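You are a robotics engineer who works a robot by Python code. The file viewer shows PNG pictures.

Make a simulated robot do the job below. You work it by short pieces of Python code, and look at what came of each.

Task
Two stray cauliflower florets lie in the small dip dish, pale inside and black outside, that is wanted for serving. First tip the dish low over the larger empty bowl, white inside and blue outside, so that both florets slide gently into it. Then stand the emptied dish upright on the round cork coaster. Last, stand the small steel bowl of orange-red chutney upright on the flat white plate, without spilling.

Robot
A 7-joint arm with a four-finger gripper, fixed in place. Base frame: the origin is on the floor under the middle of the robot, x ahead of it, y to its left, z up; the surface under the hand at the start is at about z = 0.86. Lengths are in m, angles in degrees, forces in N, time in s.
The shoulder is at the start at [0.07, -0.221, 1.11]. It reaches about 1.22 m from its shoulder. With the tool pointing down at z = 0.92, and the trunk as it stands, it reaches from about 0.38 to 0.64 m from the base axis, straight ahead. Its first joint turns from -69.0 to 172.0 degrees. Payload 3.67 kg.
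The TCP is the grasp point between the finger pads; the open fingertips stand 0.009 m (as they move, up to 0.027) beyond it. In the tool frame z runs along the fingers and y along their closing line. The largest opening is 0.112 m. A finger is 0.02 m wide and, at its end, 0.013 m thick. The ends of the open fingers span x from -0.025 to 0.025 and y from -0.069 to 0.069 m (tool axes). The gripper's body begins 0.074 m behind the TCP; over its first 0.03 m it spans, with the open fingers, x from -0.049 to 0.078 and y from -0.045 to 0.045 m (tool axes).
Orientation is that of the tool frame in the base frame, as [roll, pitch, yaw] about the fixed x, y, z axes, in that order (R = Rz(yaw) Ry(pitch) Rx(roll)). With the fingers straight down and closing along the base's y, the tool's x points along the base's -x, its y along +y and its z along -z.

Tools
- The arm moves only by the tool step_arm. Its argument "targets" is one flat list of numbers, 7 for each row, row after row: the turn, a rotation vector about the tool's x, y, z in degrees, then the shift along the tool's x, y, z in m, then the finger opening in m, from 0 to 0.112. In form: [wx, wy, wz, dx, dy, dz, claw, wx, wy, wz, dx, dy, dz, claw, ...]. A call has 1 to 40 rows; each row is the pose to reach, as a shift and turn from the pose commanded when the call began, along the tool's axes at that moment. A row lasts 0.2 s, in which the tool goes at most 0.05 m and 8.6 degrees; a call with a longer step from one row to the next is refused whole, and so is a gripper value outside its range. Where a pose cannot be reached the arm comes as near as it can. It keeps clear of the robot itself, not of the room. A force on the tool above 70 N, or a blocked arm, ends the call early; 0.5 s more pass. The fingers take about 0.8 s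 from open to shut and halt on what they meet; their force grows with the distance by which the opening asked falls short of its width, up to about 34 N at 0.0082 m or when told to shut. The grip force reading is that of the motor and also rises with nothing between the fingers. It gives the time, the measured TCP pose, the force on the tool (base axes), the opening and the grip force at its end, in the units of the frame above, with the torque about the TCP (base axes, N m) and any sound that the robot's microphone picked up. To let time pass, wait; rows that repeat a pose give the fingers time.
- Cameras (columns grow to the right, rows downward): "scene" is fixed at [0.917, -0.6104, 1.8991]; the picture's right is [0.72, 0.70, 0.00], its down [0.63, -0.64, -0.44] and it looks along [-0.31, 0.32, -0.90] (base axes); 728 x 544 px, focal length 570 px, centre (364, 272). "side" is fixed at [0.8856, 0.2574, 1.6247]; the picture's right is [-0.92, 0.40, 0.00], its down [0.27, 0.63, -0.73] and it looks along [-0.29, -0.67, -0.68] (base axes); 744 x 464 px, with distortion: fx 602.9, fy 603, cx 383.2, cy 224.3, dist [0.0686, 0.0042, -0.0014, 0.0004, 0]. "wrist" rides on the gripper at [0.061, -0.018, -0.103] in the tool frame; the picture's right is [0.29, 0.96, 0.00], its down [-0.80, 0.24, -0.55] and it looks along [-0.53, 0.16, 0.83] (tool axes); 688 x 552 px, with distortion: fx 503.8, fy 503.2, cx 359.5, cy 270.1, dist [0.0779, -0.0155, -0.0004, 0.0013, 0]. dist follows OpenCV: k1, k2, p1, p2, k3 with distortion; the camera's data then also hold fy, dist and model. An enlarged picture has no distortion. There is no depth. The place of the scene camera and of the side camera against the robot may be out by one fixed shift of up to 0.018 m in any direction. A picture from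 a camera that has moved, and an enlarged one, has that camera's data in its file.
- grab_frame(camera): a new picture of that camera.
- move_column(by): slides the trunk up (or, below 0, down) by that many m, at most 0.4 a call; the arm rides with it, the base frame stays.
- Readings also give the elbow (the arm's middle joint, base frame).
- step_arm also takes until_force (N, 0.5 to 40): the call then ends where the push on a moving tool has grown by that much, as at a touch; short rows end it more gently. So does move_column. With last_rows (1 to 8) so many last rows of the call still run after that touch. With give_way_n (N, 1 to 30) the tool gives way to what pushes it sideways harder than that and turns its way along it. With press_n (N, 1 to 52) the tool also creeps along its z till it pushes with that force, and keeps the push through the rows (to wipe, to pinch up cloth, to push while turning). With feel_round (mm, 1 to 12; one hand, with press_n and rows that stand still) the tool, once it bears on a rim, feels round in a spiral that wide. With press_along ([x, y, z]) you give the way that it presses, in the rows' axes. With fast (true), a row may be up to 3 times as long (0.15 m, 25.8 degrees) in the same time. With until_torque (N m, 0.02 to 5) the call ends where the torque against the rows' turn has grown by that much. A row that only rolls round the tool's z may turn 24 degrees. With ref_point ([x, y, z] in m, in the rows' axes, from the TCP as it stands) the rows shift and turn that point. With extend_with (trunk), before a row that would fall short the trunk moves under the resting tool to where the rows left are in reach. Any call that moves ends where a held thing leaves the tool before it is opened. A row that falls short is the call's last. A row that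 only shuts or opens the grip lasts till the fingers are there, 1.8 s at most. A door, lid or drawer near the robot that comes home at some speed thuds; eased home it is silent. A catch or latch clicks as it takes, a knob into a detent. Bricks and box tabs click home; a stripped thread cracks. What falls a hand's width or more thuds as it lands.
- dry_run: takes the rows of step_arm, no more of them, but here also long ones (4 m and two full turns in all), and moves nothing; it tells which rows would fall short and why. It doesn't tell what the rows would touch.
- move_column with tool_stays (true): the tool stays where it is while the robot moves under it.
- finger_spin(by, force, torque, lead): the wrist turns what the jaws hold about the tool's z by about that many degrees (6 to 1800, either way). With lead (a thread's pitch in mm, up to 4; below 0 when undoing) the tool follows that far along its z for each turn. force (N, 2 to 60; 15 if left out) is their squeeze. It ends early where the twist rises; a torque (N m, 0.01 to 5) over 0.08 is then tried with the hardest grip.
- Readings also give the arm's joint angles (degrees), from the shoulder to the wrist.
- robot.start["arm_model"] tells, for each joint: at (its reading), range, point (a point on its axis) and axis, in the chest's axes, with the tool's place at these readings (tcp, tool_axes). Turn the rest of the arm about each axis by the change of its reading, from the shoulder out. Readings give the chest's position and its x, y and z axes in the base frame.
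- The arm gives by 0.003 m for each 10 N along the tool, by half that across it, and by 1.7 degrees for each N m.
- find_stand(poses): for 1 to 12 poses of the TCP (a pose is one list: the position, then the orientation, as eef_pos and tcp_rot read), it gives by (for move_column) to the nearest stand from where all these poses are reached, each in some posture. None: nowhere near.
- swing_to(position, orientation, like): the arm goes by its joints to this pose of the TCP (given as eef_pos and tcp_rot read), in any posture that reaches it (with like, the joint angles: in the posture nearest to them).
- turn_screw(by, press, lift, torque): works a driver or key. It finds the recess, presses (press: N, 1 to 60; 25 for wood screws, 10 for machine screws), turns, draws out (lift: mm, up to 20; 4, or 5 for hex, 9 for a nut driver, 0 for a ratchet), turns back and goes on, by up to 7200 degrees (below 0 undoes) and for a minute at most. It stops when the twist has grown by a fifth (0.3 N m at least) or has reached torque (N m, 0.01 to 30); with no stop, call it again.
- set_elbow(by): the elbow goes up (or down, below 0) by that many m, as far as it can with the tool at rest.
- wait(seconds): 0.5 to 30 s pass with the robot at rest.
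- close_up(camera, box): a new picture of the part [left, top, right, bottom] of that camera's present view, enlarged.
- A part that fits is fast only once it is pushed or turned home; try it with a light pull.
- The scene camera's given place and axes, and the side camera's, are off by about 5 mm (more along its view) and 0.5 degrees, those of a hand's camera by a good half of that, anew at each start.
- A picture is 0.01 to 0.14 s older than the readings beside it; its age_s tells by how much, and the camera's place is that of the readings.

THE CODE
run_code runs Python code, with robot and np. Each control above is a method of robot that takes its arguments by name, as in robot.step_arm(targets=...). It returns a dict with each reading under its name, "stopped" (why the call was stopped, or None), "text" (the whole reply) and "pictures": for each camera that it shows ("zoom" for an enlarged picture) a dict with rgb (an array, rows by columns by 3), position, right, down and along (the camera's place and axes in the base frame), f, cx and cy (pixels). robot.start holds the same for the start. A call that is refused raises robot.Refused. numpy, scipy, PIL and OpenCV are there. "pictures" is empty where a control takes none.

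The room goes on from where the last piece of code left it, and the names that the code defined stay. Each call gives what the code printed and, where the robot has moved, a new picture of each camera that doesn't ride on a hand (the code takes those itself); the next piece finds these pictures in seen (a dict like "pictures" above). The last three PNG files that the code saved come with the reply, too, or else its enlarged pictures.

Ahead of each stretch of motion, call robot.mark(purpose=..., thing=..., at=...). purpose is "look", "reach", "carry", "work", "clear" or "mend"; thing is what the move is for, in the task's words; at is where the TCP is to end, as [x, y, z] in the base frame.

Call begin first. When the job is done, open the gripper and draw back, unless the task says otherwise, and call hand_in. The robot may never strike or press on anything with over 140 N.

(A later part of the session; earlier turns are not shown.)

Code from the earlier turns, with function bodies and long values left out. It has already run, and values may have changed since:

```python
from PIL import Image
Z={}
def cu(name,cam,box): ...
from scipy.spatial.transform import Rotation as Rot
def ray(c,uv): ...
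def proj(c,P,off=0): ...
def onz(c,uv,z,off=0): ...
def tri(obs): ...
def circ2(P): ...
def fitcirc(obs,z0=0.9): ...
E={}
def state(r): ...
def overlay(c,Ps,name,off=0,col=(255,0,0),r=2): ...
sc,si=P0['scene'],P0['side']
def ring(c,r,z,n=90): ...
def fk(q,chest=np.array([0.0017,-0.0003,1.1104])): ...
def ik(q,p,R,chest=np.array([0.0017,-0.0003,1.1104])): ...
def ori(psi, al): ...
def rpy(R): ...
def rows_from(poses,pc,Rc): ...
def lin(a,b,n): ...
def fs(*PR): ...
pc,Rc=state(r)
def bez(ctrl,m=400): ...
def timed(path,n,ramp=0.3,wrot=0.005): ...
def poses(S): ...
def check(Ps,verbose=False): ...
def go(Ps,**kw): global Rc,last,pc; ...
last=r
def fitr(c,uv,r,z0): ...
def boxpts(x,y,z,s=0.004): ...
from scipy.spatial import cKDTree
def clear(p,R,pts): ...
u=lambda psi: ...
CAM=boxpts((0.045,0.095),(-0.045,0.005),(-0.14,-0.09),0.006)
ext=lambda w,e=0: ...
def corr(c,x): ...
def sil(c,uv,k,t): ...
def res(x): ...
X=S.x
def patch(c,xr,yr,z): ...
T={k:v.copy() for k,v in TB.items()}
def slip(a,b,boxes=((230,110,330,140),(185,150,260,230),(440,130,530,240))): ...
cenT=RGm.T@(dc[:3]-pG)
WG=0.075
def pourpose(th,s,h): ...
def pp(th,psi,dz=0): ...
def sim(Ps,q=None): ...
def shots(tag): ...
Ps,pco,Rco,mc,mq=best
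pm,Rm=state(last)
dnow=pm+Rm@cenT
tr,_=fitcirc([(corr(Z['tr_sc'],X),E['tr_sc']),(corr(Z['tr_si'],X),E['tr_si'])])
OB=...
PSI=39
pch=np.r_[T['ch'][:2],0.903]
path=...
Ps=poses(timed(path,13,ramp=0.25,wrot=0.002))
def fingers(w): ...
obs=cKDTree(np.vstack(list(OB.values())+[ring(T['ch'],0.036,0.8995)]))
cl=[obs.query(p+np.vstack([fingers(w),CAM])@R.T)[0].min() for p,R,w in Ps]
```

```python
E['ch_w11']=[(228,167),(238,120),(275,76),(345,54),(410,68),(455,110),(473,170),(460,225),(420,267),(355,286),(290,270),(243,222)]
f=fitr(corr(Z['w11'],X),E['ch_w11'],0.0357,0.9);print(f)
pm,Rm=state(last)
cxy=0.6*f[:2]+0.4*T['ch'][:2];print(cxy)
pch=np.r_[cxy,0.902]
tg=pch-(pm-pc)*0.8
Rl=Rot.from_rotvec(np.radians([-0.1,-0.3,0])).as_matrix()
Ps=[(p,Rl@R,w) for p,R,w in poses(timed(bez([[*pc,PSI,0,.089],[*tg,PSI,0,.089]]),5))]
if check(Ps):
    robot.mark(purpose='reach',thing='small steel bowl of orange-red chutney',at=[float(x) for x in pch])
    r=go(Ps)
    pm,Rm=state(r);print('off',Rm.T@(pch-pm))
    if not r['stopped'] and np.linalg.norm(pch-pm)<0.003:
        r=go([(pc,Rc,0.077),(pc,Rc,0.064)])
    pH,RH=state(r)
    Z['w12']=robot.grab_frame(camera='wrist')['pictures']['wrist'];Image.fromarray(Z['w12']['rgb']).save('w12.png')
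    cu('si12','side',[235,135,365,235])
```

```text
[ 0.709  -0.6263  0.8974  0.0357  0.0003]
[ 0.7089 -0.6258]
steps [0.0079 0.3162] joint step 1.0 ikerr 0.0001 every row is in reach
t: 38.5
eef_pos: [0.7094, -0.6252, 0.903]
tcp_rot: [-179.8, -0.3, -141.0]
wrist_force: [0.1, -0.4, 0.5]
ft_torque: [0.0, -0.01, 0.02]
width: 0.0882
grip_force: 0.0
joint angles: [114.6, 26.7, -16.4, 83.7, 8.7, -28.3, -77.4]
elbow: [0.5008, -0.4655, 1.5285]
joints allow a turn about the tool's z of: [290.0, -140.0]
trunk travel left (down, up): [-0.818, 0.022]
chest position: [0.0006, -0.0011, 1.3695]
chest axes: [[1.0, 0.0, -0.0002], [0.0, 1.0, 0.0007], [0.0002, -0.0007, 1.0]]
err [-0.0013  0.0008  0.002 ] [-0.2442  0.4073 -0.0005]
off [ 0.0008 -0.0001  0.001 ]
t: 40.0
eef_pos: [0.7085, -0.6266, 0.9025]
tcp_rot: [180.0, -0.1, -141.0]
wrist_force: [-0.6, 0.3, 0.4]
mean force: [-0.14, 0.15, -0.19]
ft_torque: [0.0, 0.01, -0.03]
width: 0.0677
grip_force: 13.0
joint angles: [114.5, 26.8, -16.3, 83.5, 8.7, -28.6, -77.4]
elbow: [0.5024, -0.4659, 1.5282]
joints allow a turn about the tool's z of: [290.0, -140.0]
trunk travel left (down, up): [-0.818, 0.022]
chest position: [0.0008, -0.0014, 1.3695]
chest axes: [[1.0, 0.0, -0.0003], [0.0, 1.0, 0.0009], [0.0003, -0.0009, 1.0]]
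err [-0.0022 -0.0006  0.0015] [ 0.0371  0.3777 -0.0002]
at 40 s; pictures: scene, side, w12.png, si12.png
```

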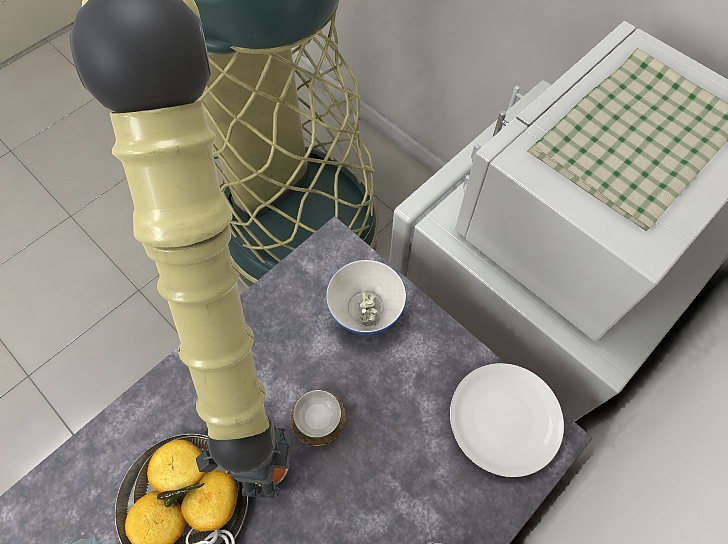

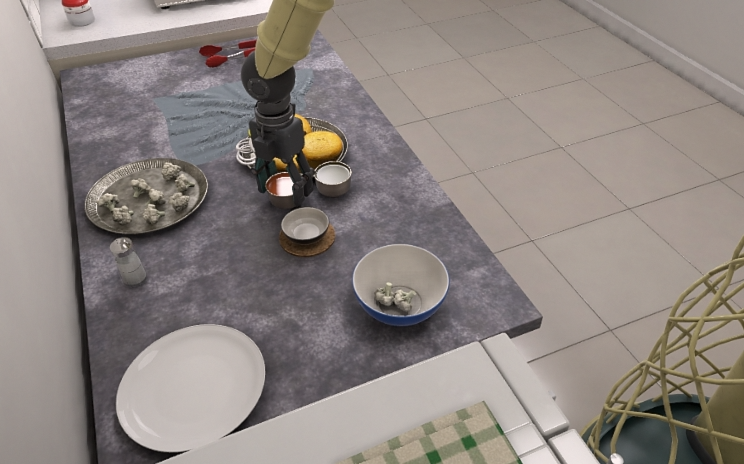

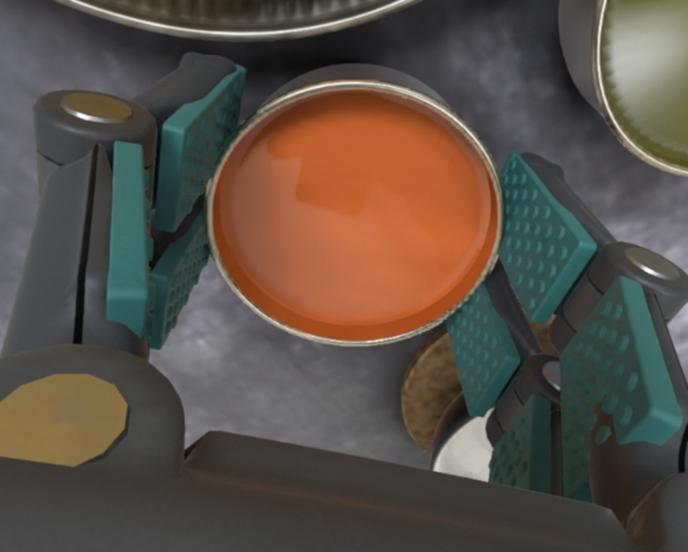

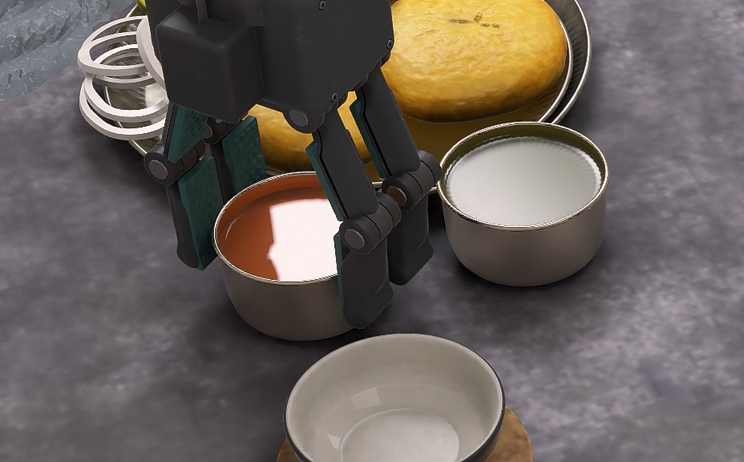

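```python
print('shaker',onz(corr(si,X),[(133,277)],0.861),'floret tray',onz(corr(si,X),[(147,196),(208,185),(170,225)],0.875))
WC=0.060
robot.mark(purpose='carry',thing='small steel bowl of orange-red chutney to the white plate',at=[0.946,-0.2795,0.909])
r=go([(pc,Rc,WC)]+[(pc+[0,0,dz],Rc,WC) for dz in (0.0015,0.005,0.0085,0.010)])
Z['w13']=robot.grab_frame(camera='wrist')['pictures']['wrist'];Image.fromarray(Z['w13']['rgb']).save('w13.png')
print(slip(Z['w12'],Z['w13'],((290,72,420,100),(290,325,400,350))))
cu('si12','side',[235,135,365,235]);
```

```text
shaker [[ 1.0007 -0.5352  0.861 ]] floret tray [[ 0.9499 -0.721   0.875 ]
 [ 0.8393 -0.7087  0.875 ]
 [ 0.924  -0.6232  0.875 ]]
t: 41.5
eef_pos: [0.7105, -0.6258, 0.911]
tcp_rot: [-179.6, -0.1, -140.9]
wrist_force: [0.5, 0.1, -0.8]
ft_torque: [-0.01, 0.01, 0.0]
width: 0.0677
grip_force: 32.5
joint angles: [115.7, 26.6, -16.8, 84.5, 8.5, -28.1, -77.3]
elbow: [0.4997, -0.4629, 1.5379]
joints allow a turn about the tool's z of: [290.0, -140.0]
trunk travel left (down, up): [-0.818, 0.022]
chest position: [0.0009, -0.0014, 1.3695]
chest axes: [[1.0, 0.0, -0.0004], [0.0, 1.0, 0.0009], [0.0004, -0.0009, 1.0]]
err [-0.0002  0.0002 -0.    ] [-0.2739  0.1257  0.0995]
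[(0, 0, 1.0), (0, 0, 0.98)]
at 42 s; pictures: scene, side, w13.png, si12.png
```

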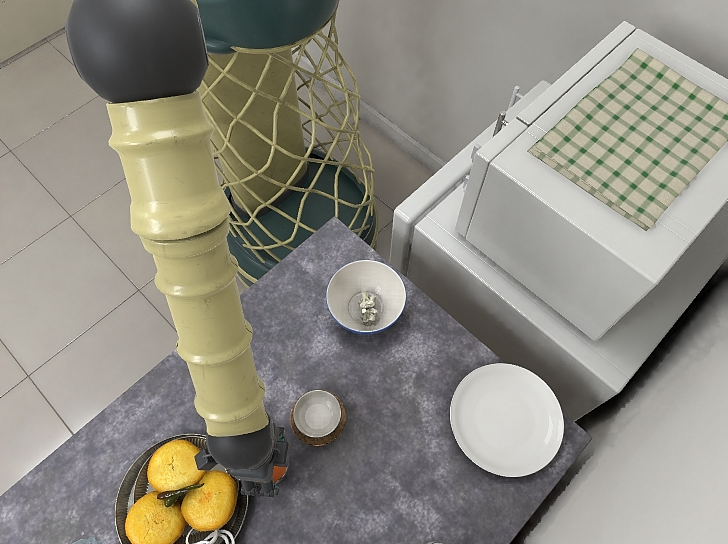

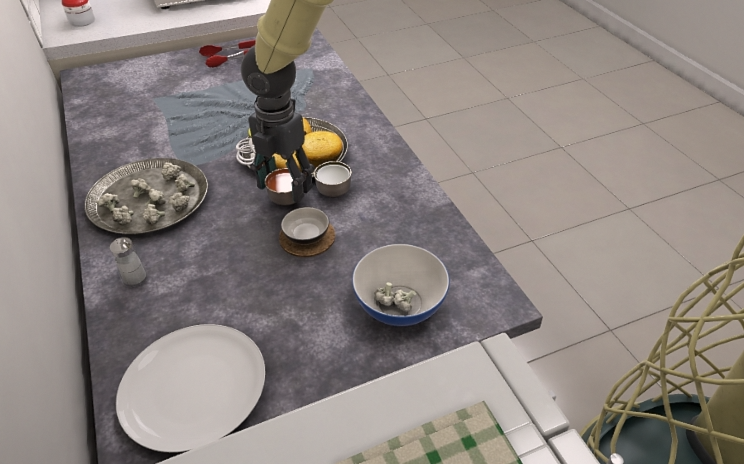

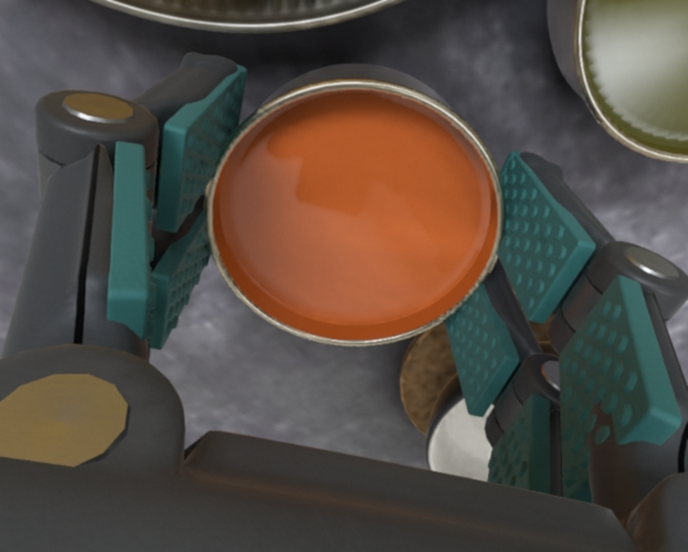

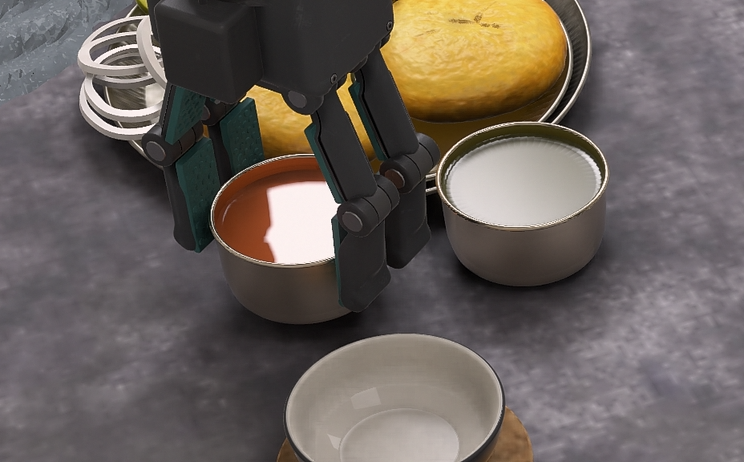

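```python
ppl=np.r_[T['pl'][:2],0.922]
path=bez([[*pc,PSI,0,WC],[pc[0]+0.02,pc[1],0.965,PSI,0,WC],[0.86,-0.58,0.95,PSI,0,WC],[0.92,-0.36,0.95,PSI,0,WC],[ppl[0],ppl[1]-0.003,0.96,PSI,0,WC],[*ppl,PSI,0,WC]])
Ps=[(p,Rl@R,w) for p,R,w in poses(timed(path,24,ramp=0.45))]
held=np.vstack([ring((0,0),0.036,0.003),ring((0,0),0.034,0.03),ring((0,0),0.03,0.0415),fingers(0.068)])
obs=cKDTree(np.vstack(list(OB.values())+[ring(T['pl'],0.1,T['pl'][2],200),ring((1.0,-0.54),0.025,0.93),ring((0.95,-0.72),0.112,0.88,200)]))
cl=[obs.query(p+held@R.T)[0].min() for p,R,w in Ps];print(np.round(cl,3))
PP=np.array([pc,pc]+[p for p,_,_ in Ps]+[Ps[-1][0]]);print('acc',np.linalg.norm(np.diff(PP,2,axis=0),axis=1).max()/0.04)
if check(Ps) and min(cl)>0.01:
    robot.mark(purpose='carry',thing='small steel bowl of orange-red chutney to the white plate',at=[0.946,-0.2795,0.909])
    r=go(Ps)
    Z['w14']=robot.grab_frame(camera='wrist')['pictures']['wrist'];Image.fromarray(Z['w14']['rgb']).save('w14.png')
    print(slip(Z['w12'],Z['w14'],((290,72,420,100),(290,325,400,350))))
    cu('si14','side',[95,300,285,460]);cu('sc14','scene',[435,345,590,485])
```

```text
[0.012 0.014 0.021 0.021 0.023 0.027 0.029 0.03  0.033 0.043 0.06  0.073 0.066 0.042 0.029 0.028 0.027 0.028 0.039 0.046 0.05  0.051 0.05  0.05 ]
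acc 0.1434651432132728
steps [0.0282 0.    ] joint step 1.9 ikerr 0.0001 every row is in reach
t: 46.8
eef_pos: [0.9456, -0.281, 0.9221]
tcp_rot: [-179.6, 0.3, -141.0]
wrist_force: [0.5, 0.4, -1.6]
ft_torque: [0.03, 0.01, 0.01]
width: 0.0677
grip_force: 32.5
joint angles: [103.7, -1.5, -10.4, 59.7, 14.9, -44.7, -50.7]
elbow: [0.5833, -0.215, 1.4572]
joints allow a turn about the tool's z of: [240.0, -150.0]
trunk travel left (down, up): [-0.818, 0.022]
chest position: [0.0007, -0.0007, 1.3693]
chest axes: [[1.0, 0.0001, -0.0003], [-0.0001, 1.0, 0.0004], [0.0003, -0.0004, 1.0]]
err [-0.0005 -0.0015  0.0001] [-0.0221 -0.1849 -0.0009]
[(2, -15, 0.48), (-2, 0, 0.32)]
at 47 s; pictures: scene, side, w14.png, si14.png, sc14.png
```

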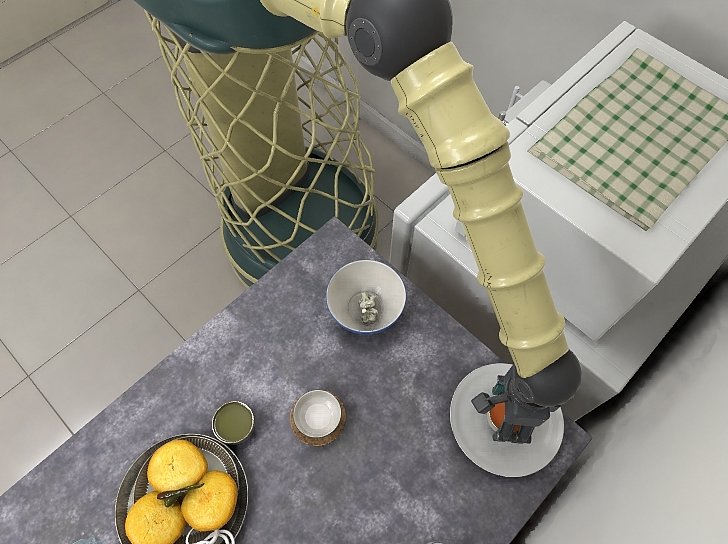

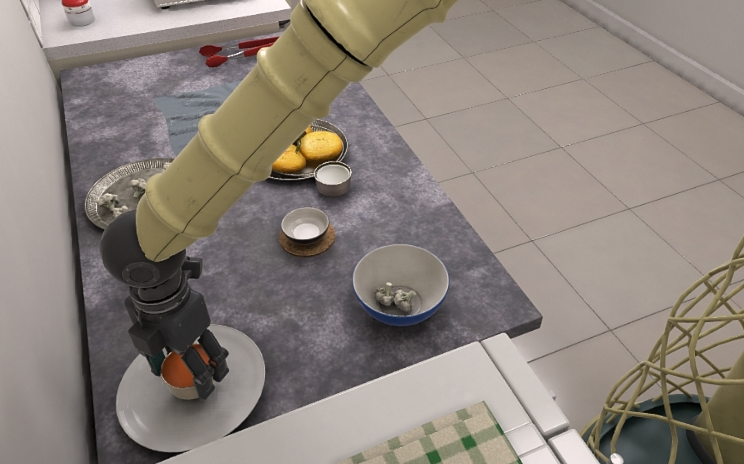

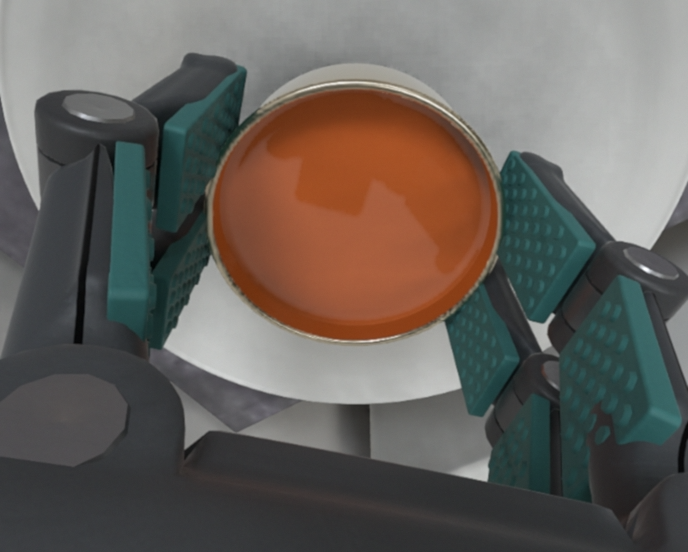

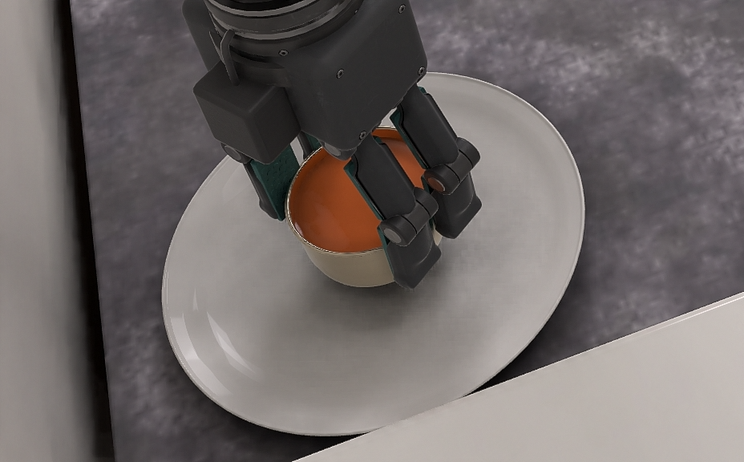

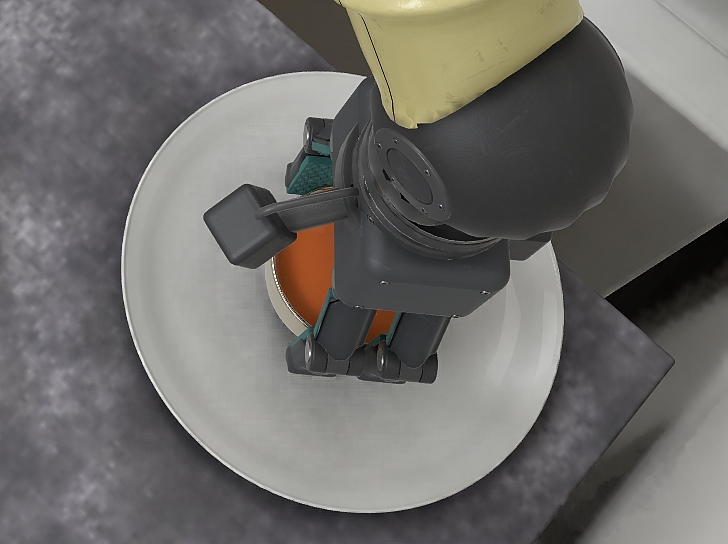

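```python
robot.mark(purpose='carry',thing='small steel bowl of orange-red chutney to the white plate',at=[0.946,-0.2795,0.909])
Ps=[(pc+[0,0,-d],Rc,WC) for d in (0.002,0.005,0.008,0.010,0.012,0.0135,0.015,0.0165,0.018,0.0195,0.021)]
r=go(Ps,until_force=3)
cu('si15','side',[130,320,250,420]);
Z['w15']=robot.grab_frame(camera='wrist')['pictures']['wrist'];Image.fromarray(Z['w15']['rgb']).save('w15.png')
```

```text
t: 49.0
eef_pos: [0.9463, -0.2788, 0.909]
tcp_rot: [-179.6, 0.3, -141.0]
wrist_force: [-0.1, -0.3, -0.6]
ft_torque: [-0.02, 0.04, -0.03]
width: 0.0677
grip_force: 32.1
joint angles: [102.4, -1.3, -10.3, 58.7, 14.7, -44.4, -50.5]
elbow: [0.5847, -0.2156, 1.4471]
joints allow a turn about the tool's z of: [240.0, -150.0]
trunk travel left (down, up): [-0.818, 0.022]
chest position: [0.0007, -0.0007, 1.3692]
chest axes: [[1.0, 0.0, -0.0003], [0.0, 1.0, 0.0003], [0.0003, -0.0003, 1.0]]
stopped in row 9: the force on the tool changed by as much as was asked; the commanded pose now lies on the row's line, as far along as the tool got
STOPPED stopped in row 9: the force on the tool changed by as much as was asked; the commanded pose now lies on the row's line, as far along as the tool got
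at 49 s; pictures: scene, side, si15.png, w15.png
```

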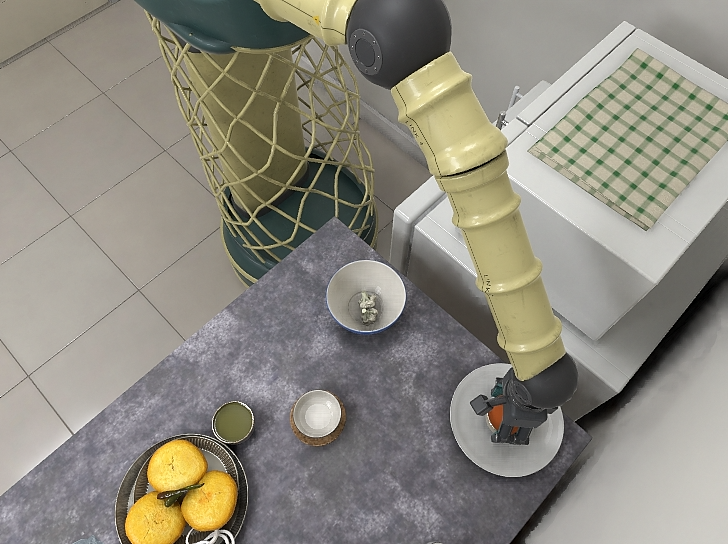

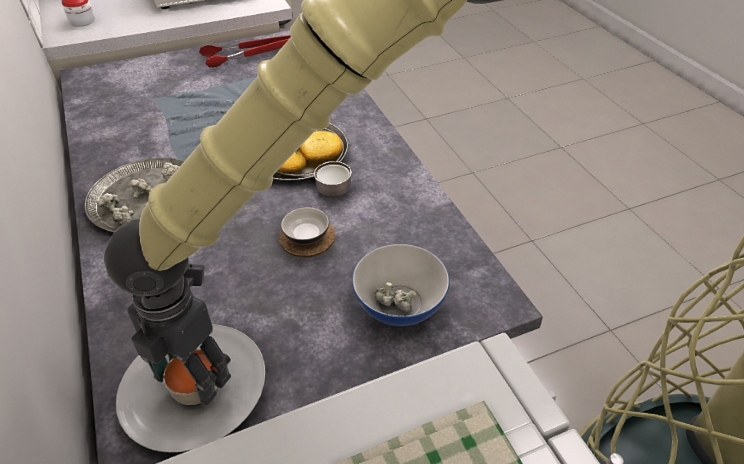

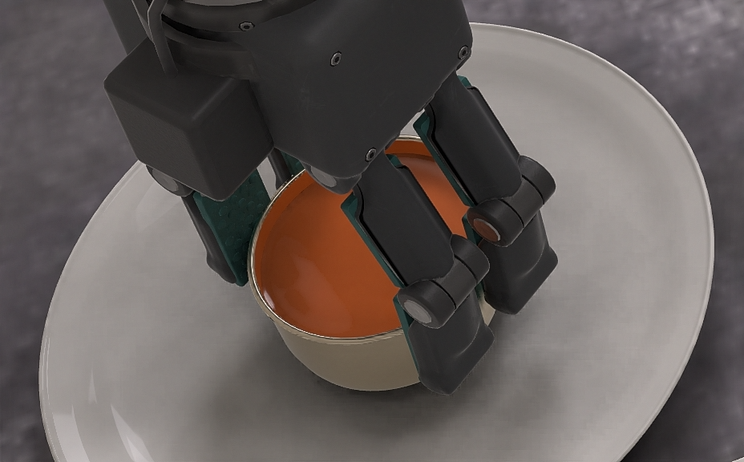

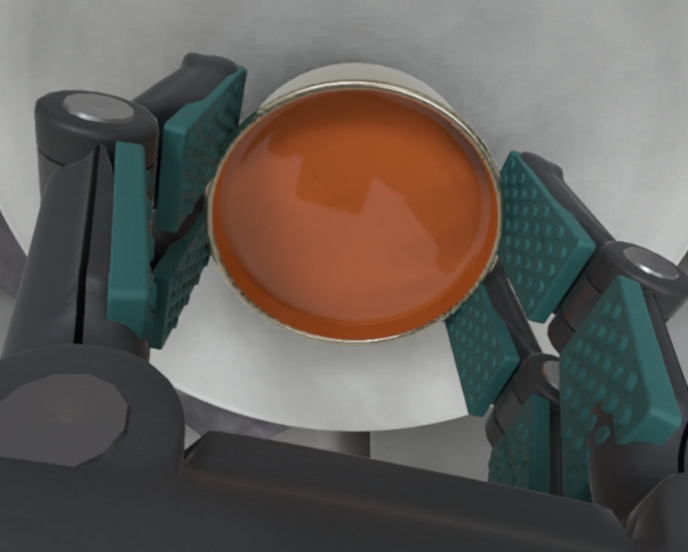

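```python
pe=np.array([0.87,-0.33,1.08])
robot.mark(purpose='clear',thing='small steel bowl of chutney on the white plate',at=[float(x) for x in pe])
Ps=[(pc.copy(),Rc,0.090)]+poses(timed(bez([[*pc,PSI,0,.094],[pc[0],pc[1],0.98,PSI,0,.125],[pc[0],pc[1],1.04,PSI,0,.112],[*pe,PSI,0,.112]]),8))
if check(Ps):
    r=go(Ps)
    cu('f1','side',[100,315,285,460]);cu('f2','side',[230,110,470,335]);cu('f3','scene',[100,245,430,544])
```

```text
steps [0.0336 0.5   ] joint step 4.7 ikerr 0.0001 every row is in reach
t: 51.7
eef_pos: [0.8698, -0.3282, 1.0778]
tcp_rot: [179.9, -0.2, -141.0]
wrist_force: [0.9, -0.8, 0.4]
ft_torque: [-0.02, 0.01, 0.03]
width: 0.112
grip_force: 0.1
joint angles: [123.1, 0.9, -11.1, 80.6, 12.8, -43.7, -55.2]
elbow: [0.5241, -0.2379, 1.6204]
joints allow a turn about the tool's z of: [200.0, -160.0]
trunk travel left (down, up): [-0.818, 0.022]
chest position: [0.0007, -0.0008, 1.3693]
chest axes: [[1.0, 0.0, -0.0003], [0.0, 1.0, 0.0004], [0.0003, -0.0004, 1.0]]
err [-0.0002  0.0018 -0.0022] [-0.0481  0.2184 -0.0002]
at 52 s; pictures: scene, side, f1.png, f2.png, f3.png
```

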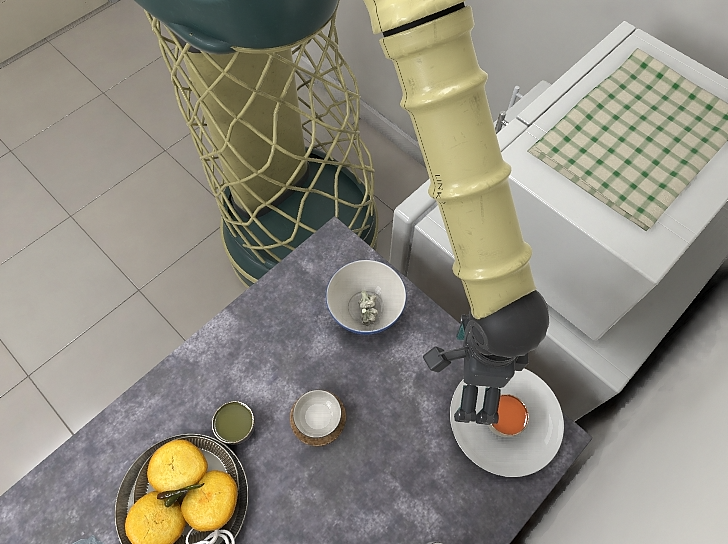

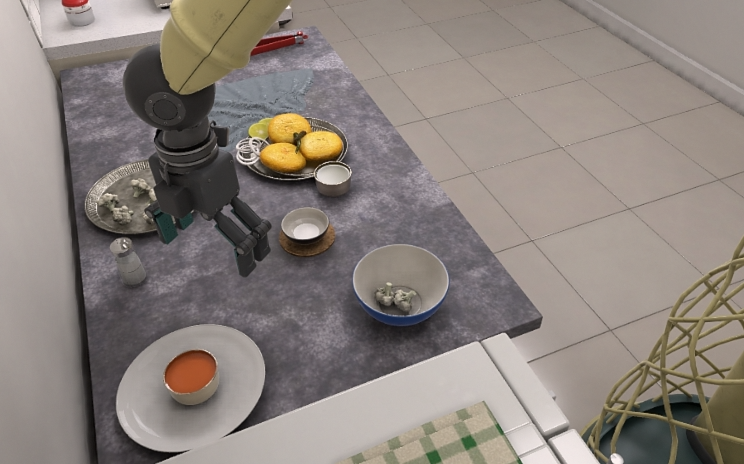

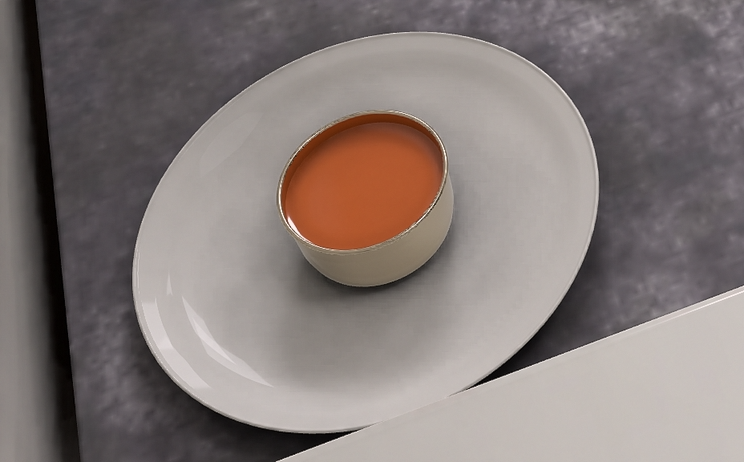

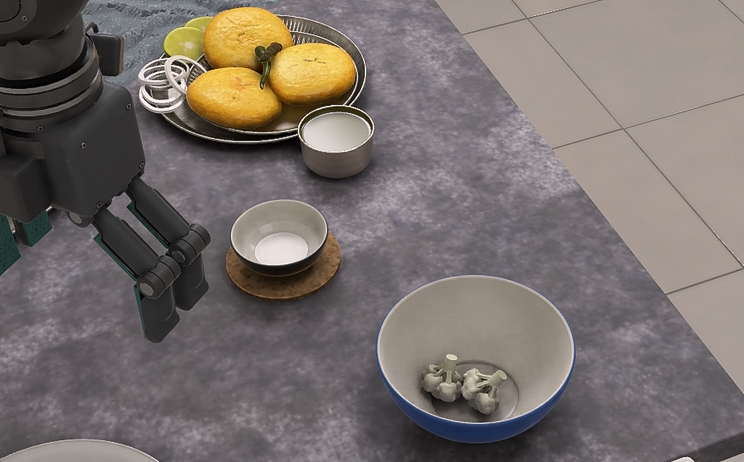

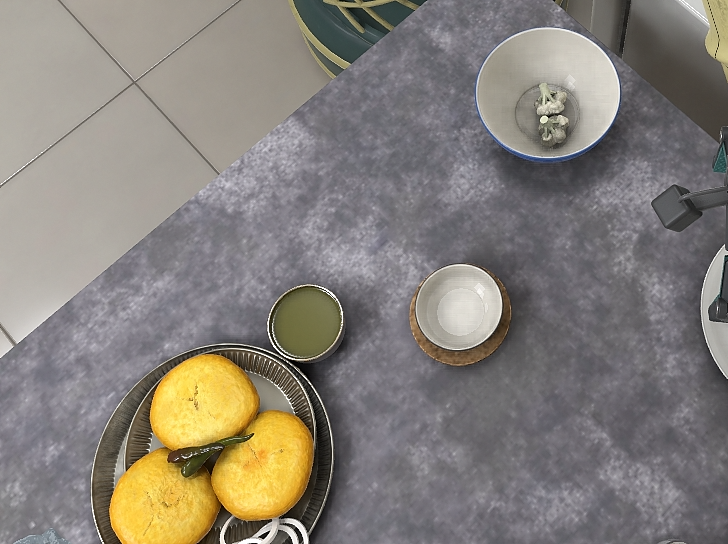

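Request:
hand_in()

```text
Handed in.
```

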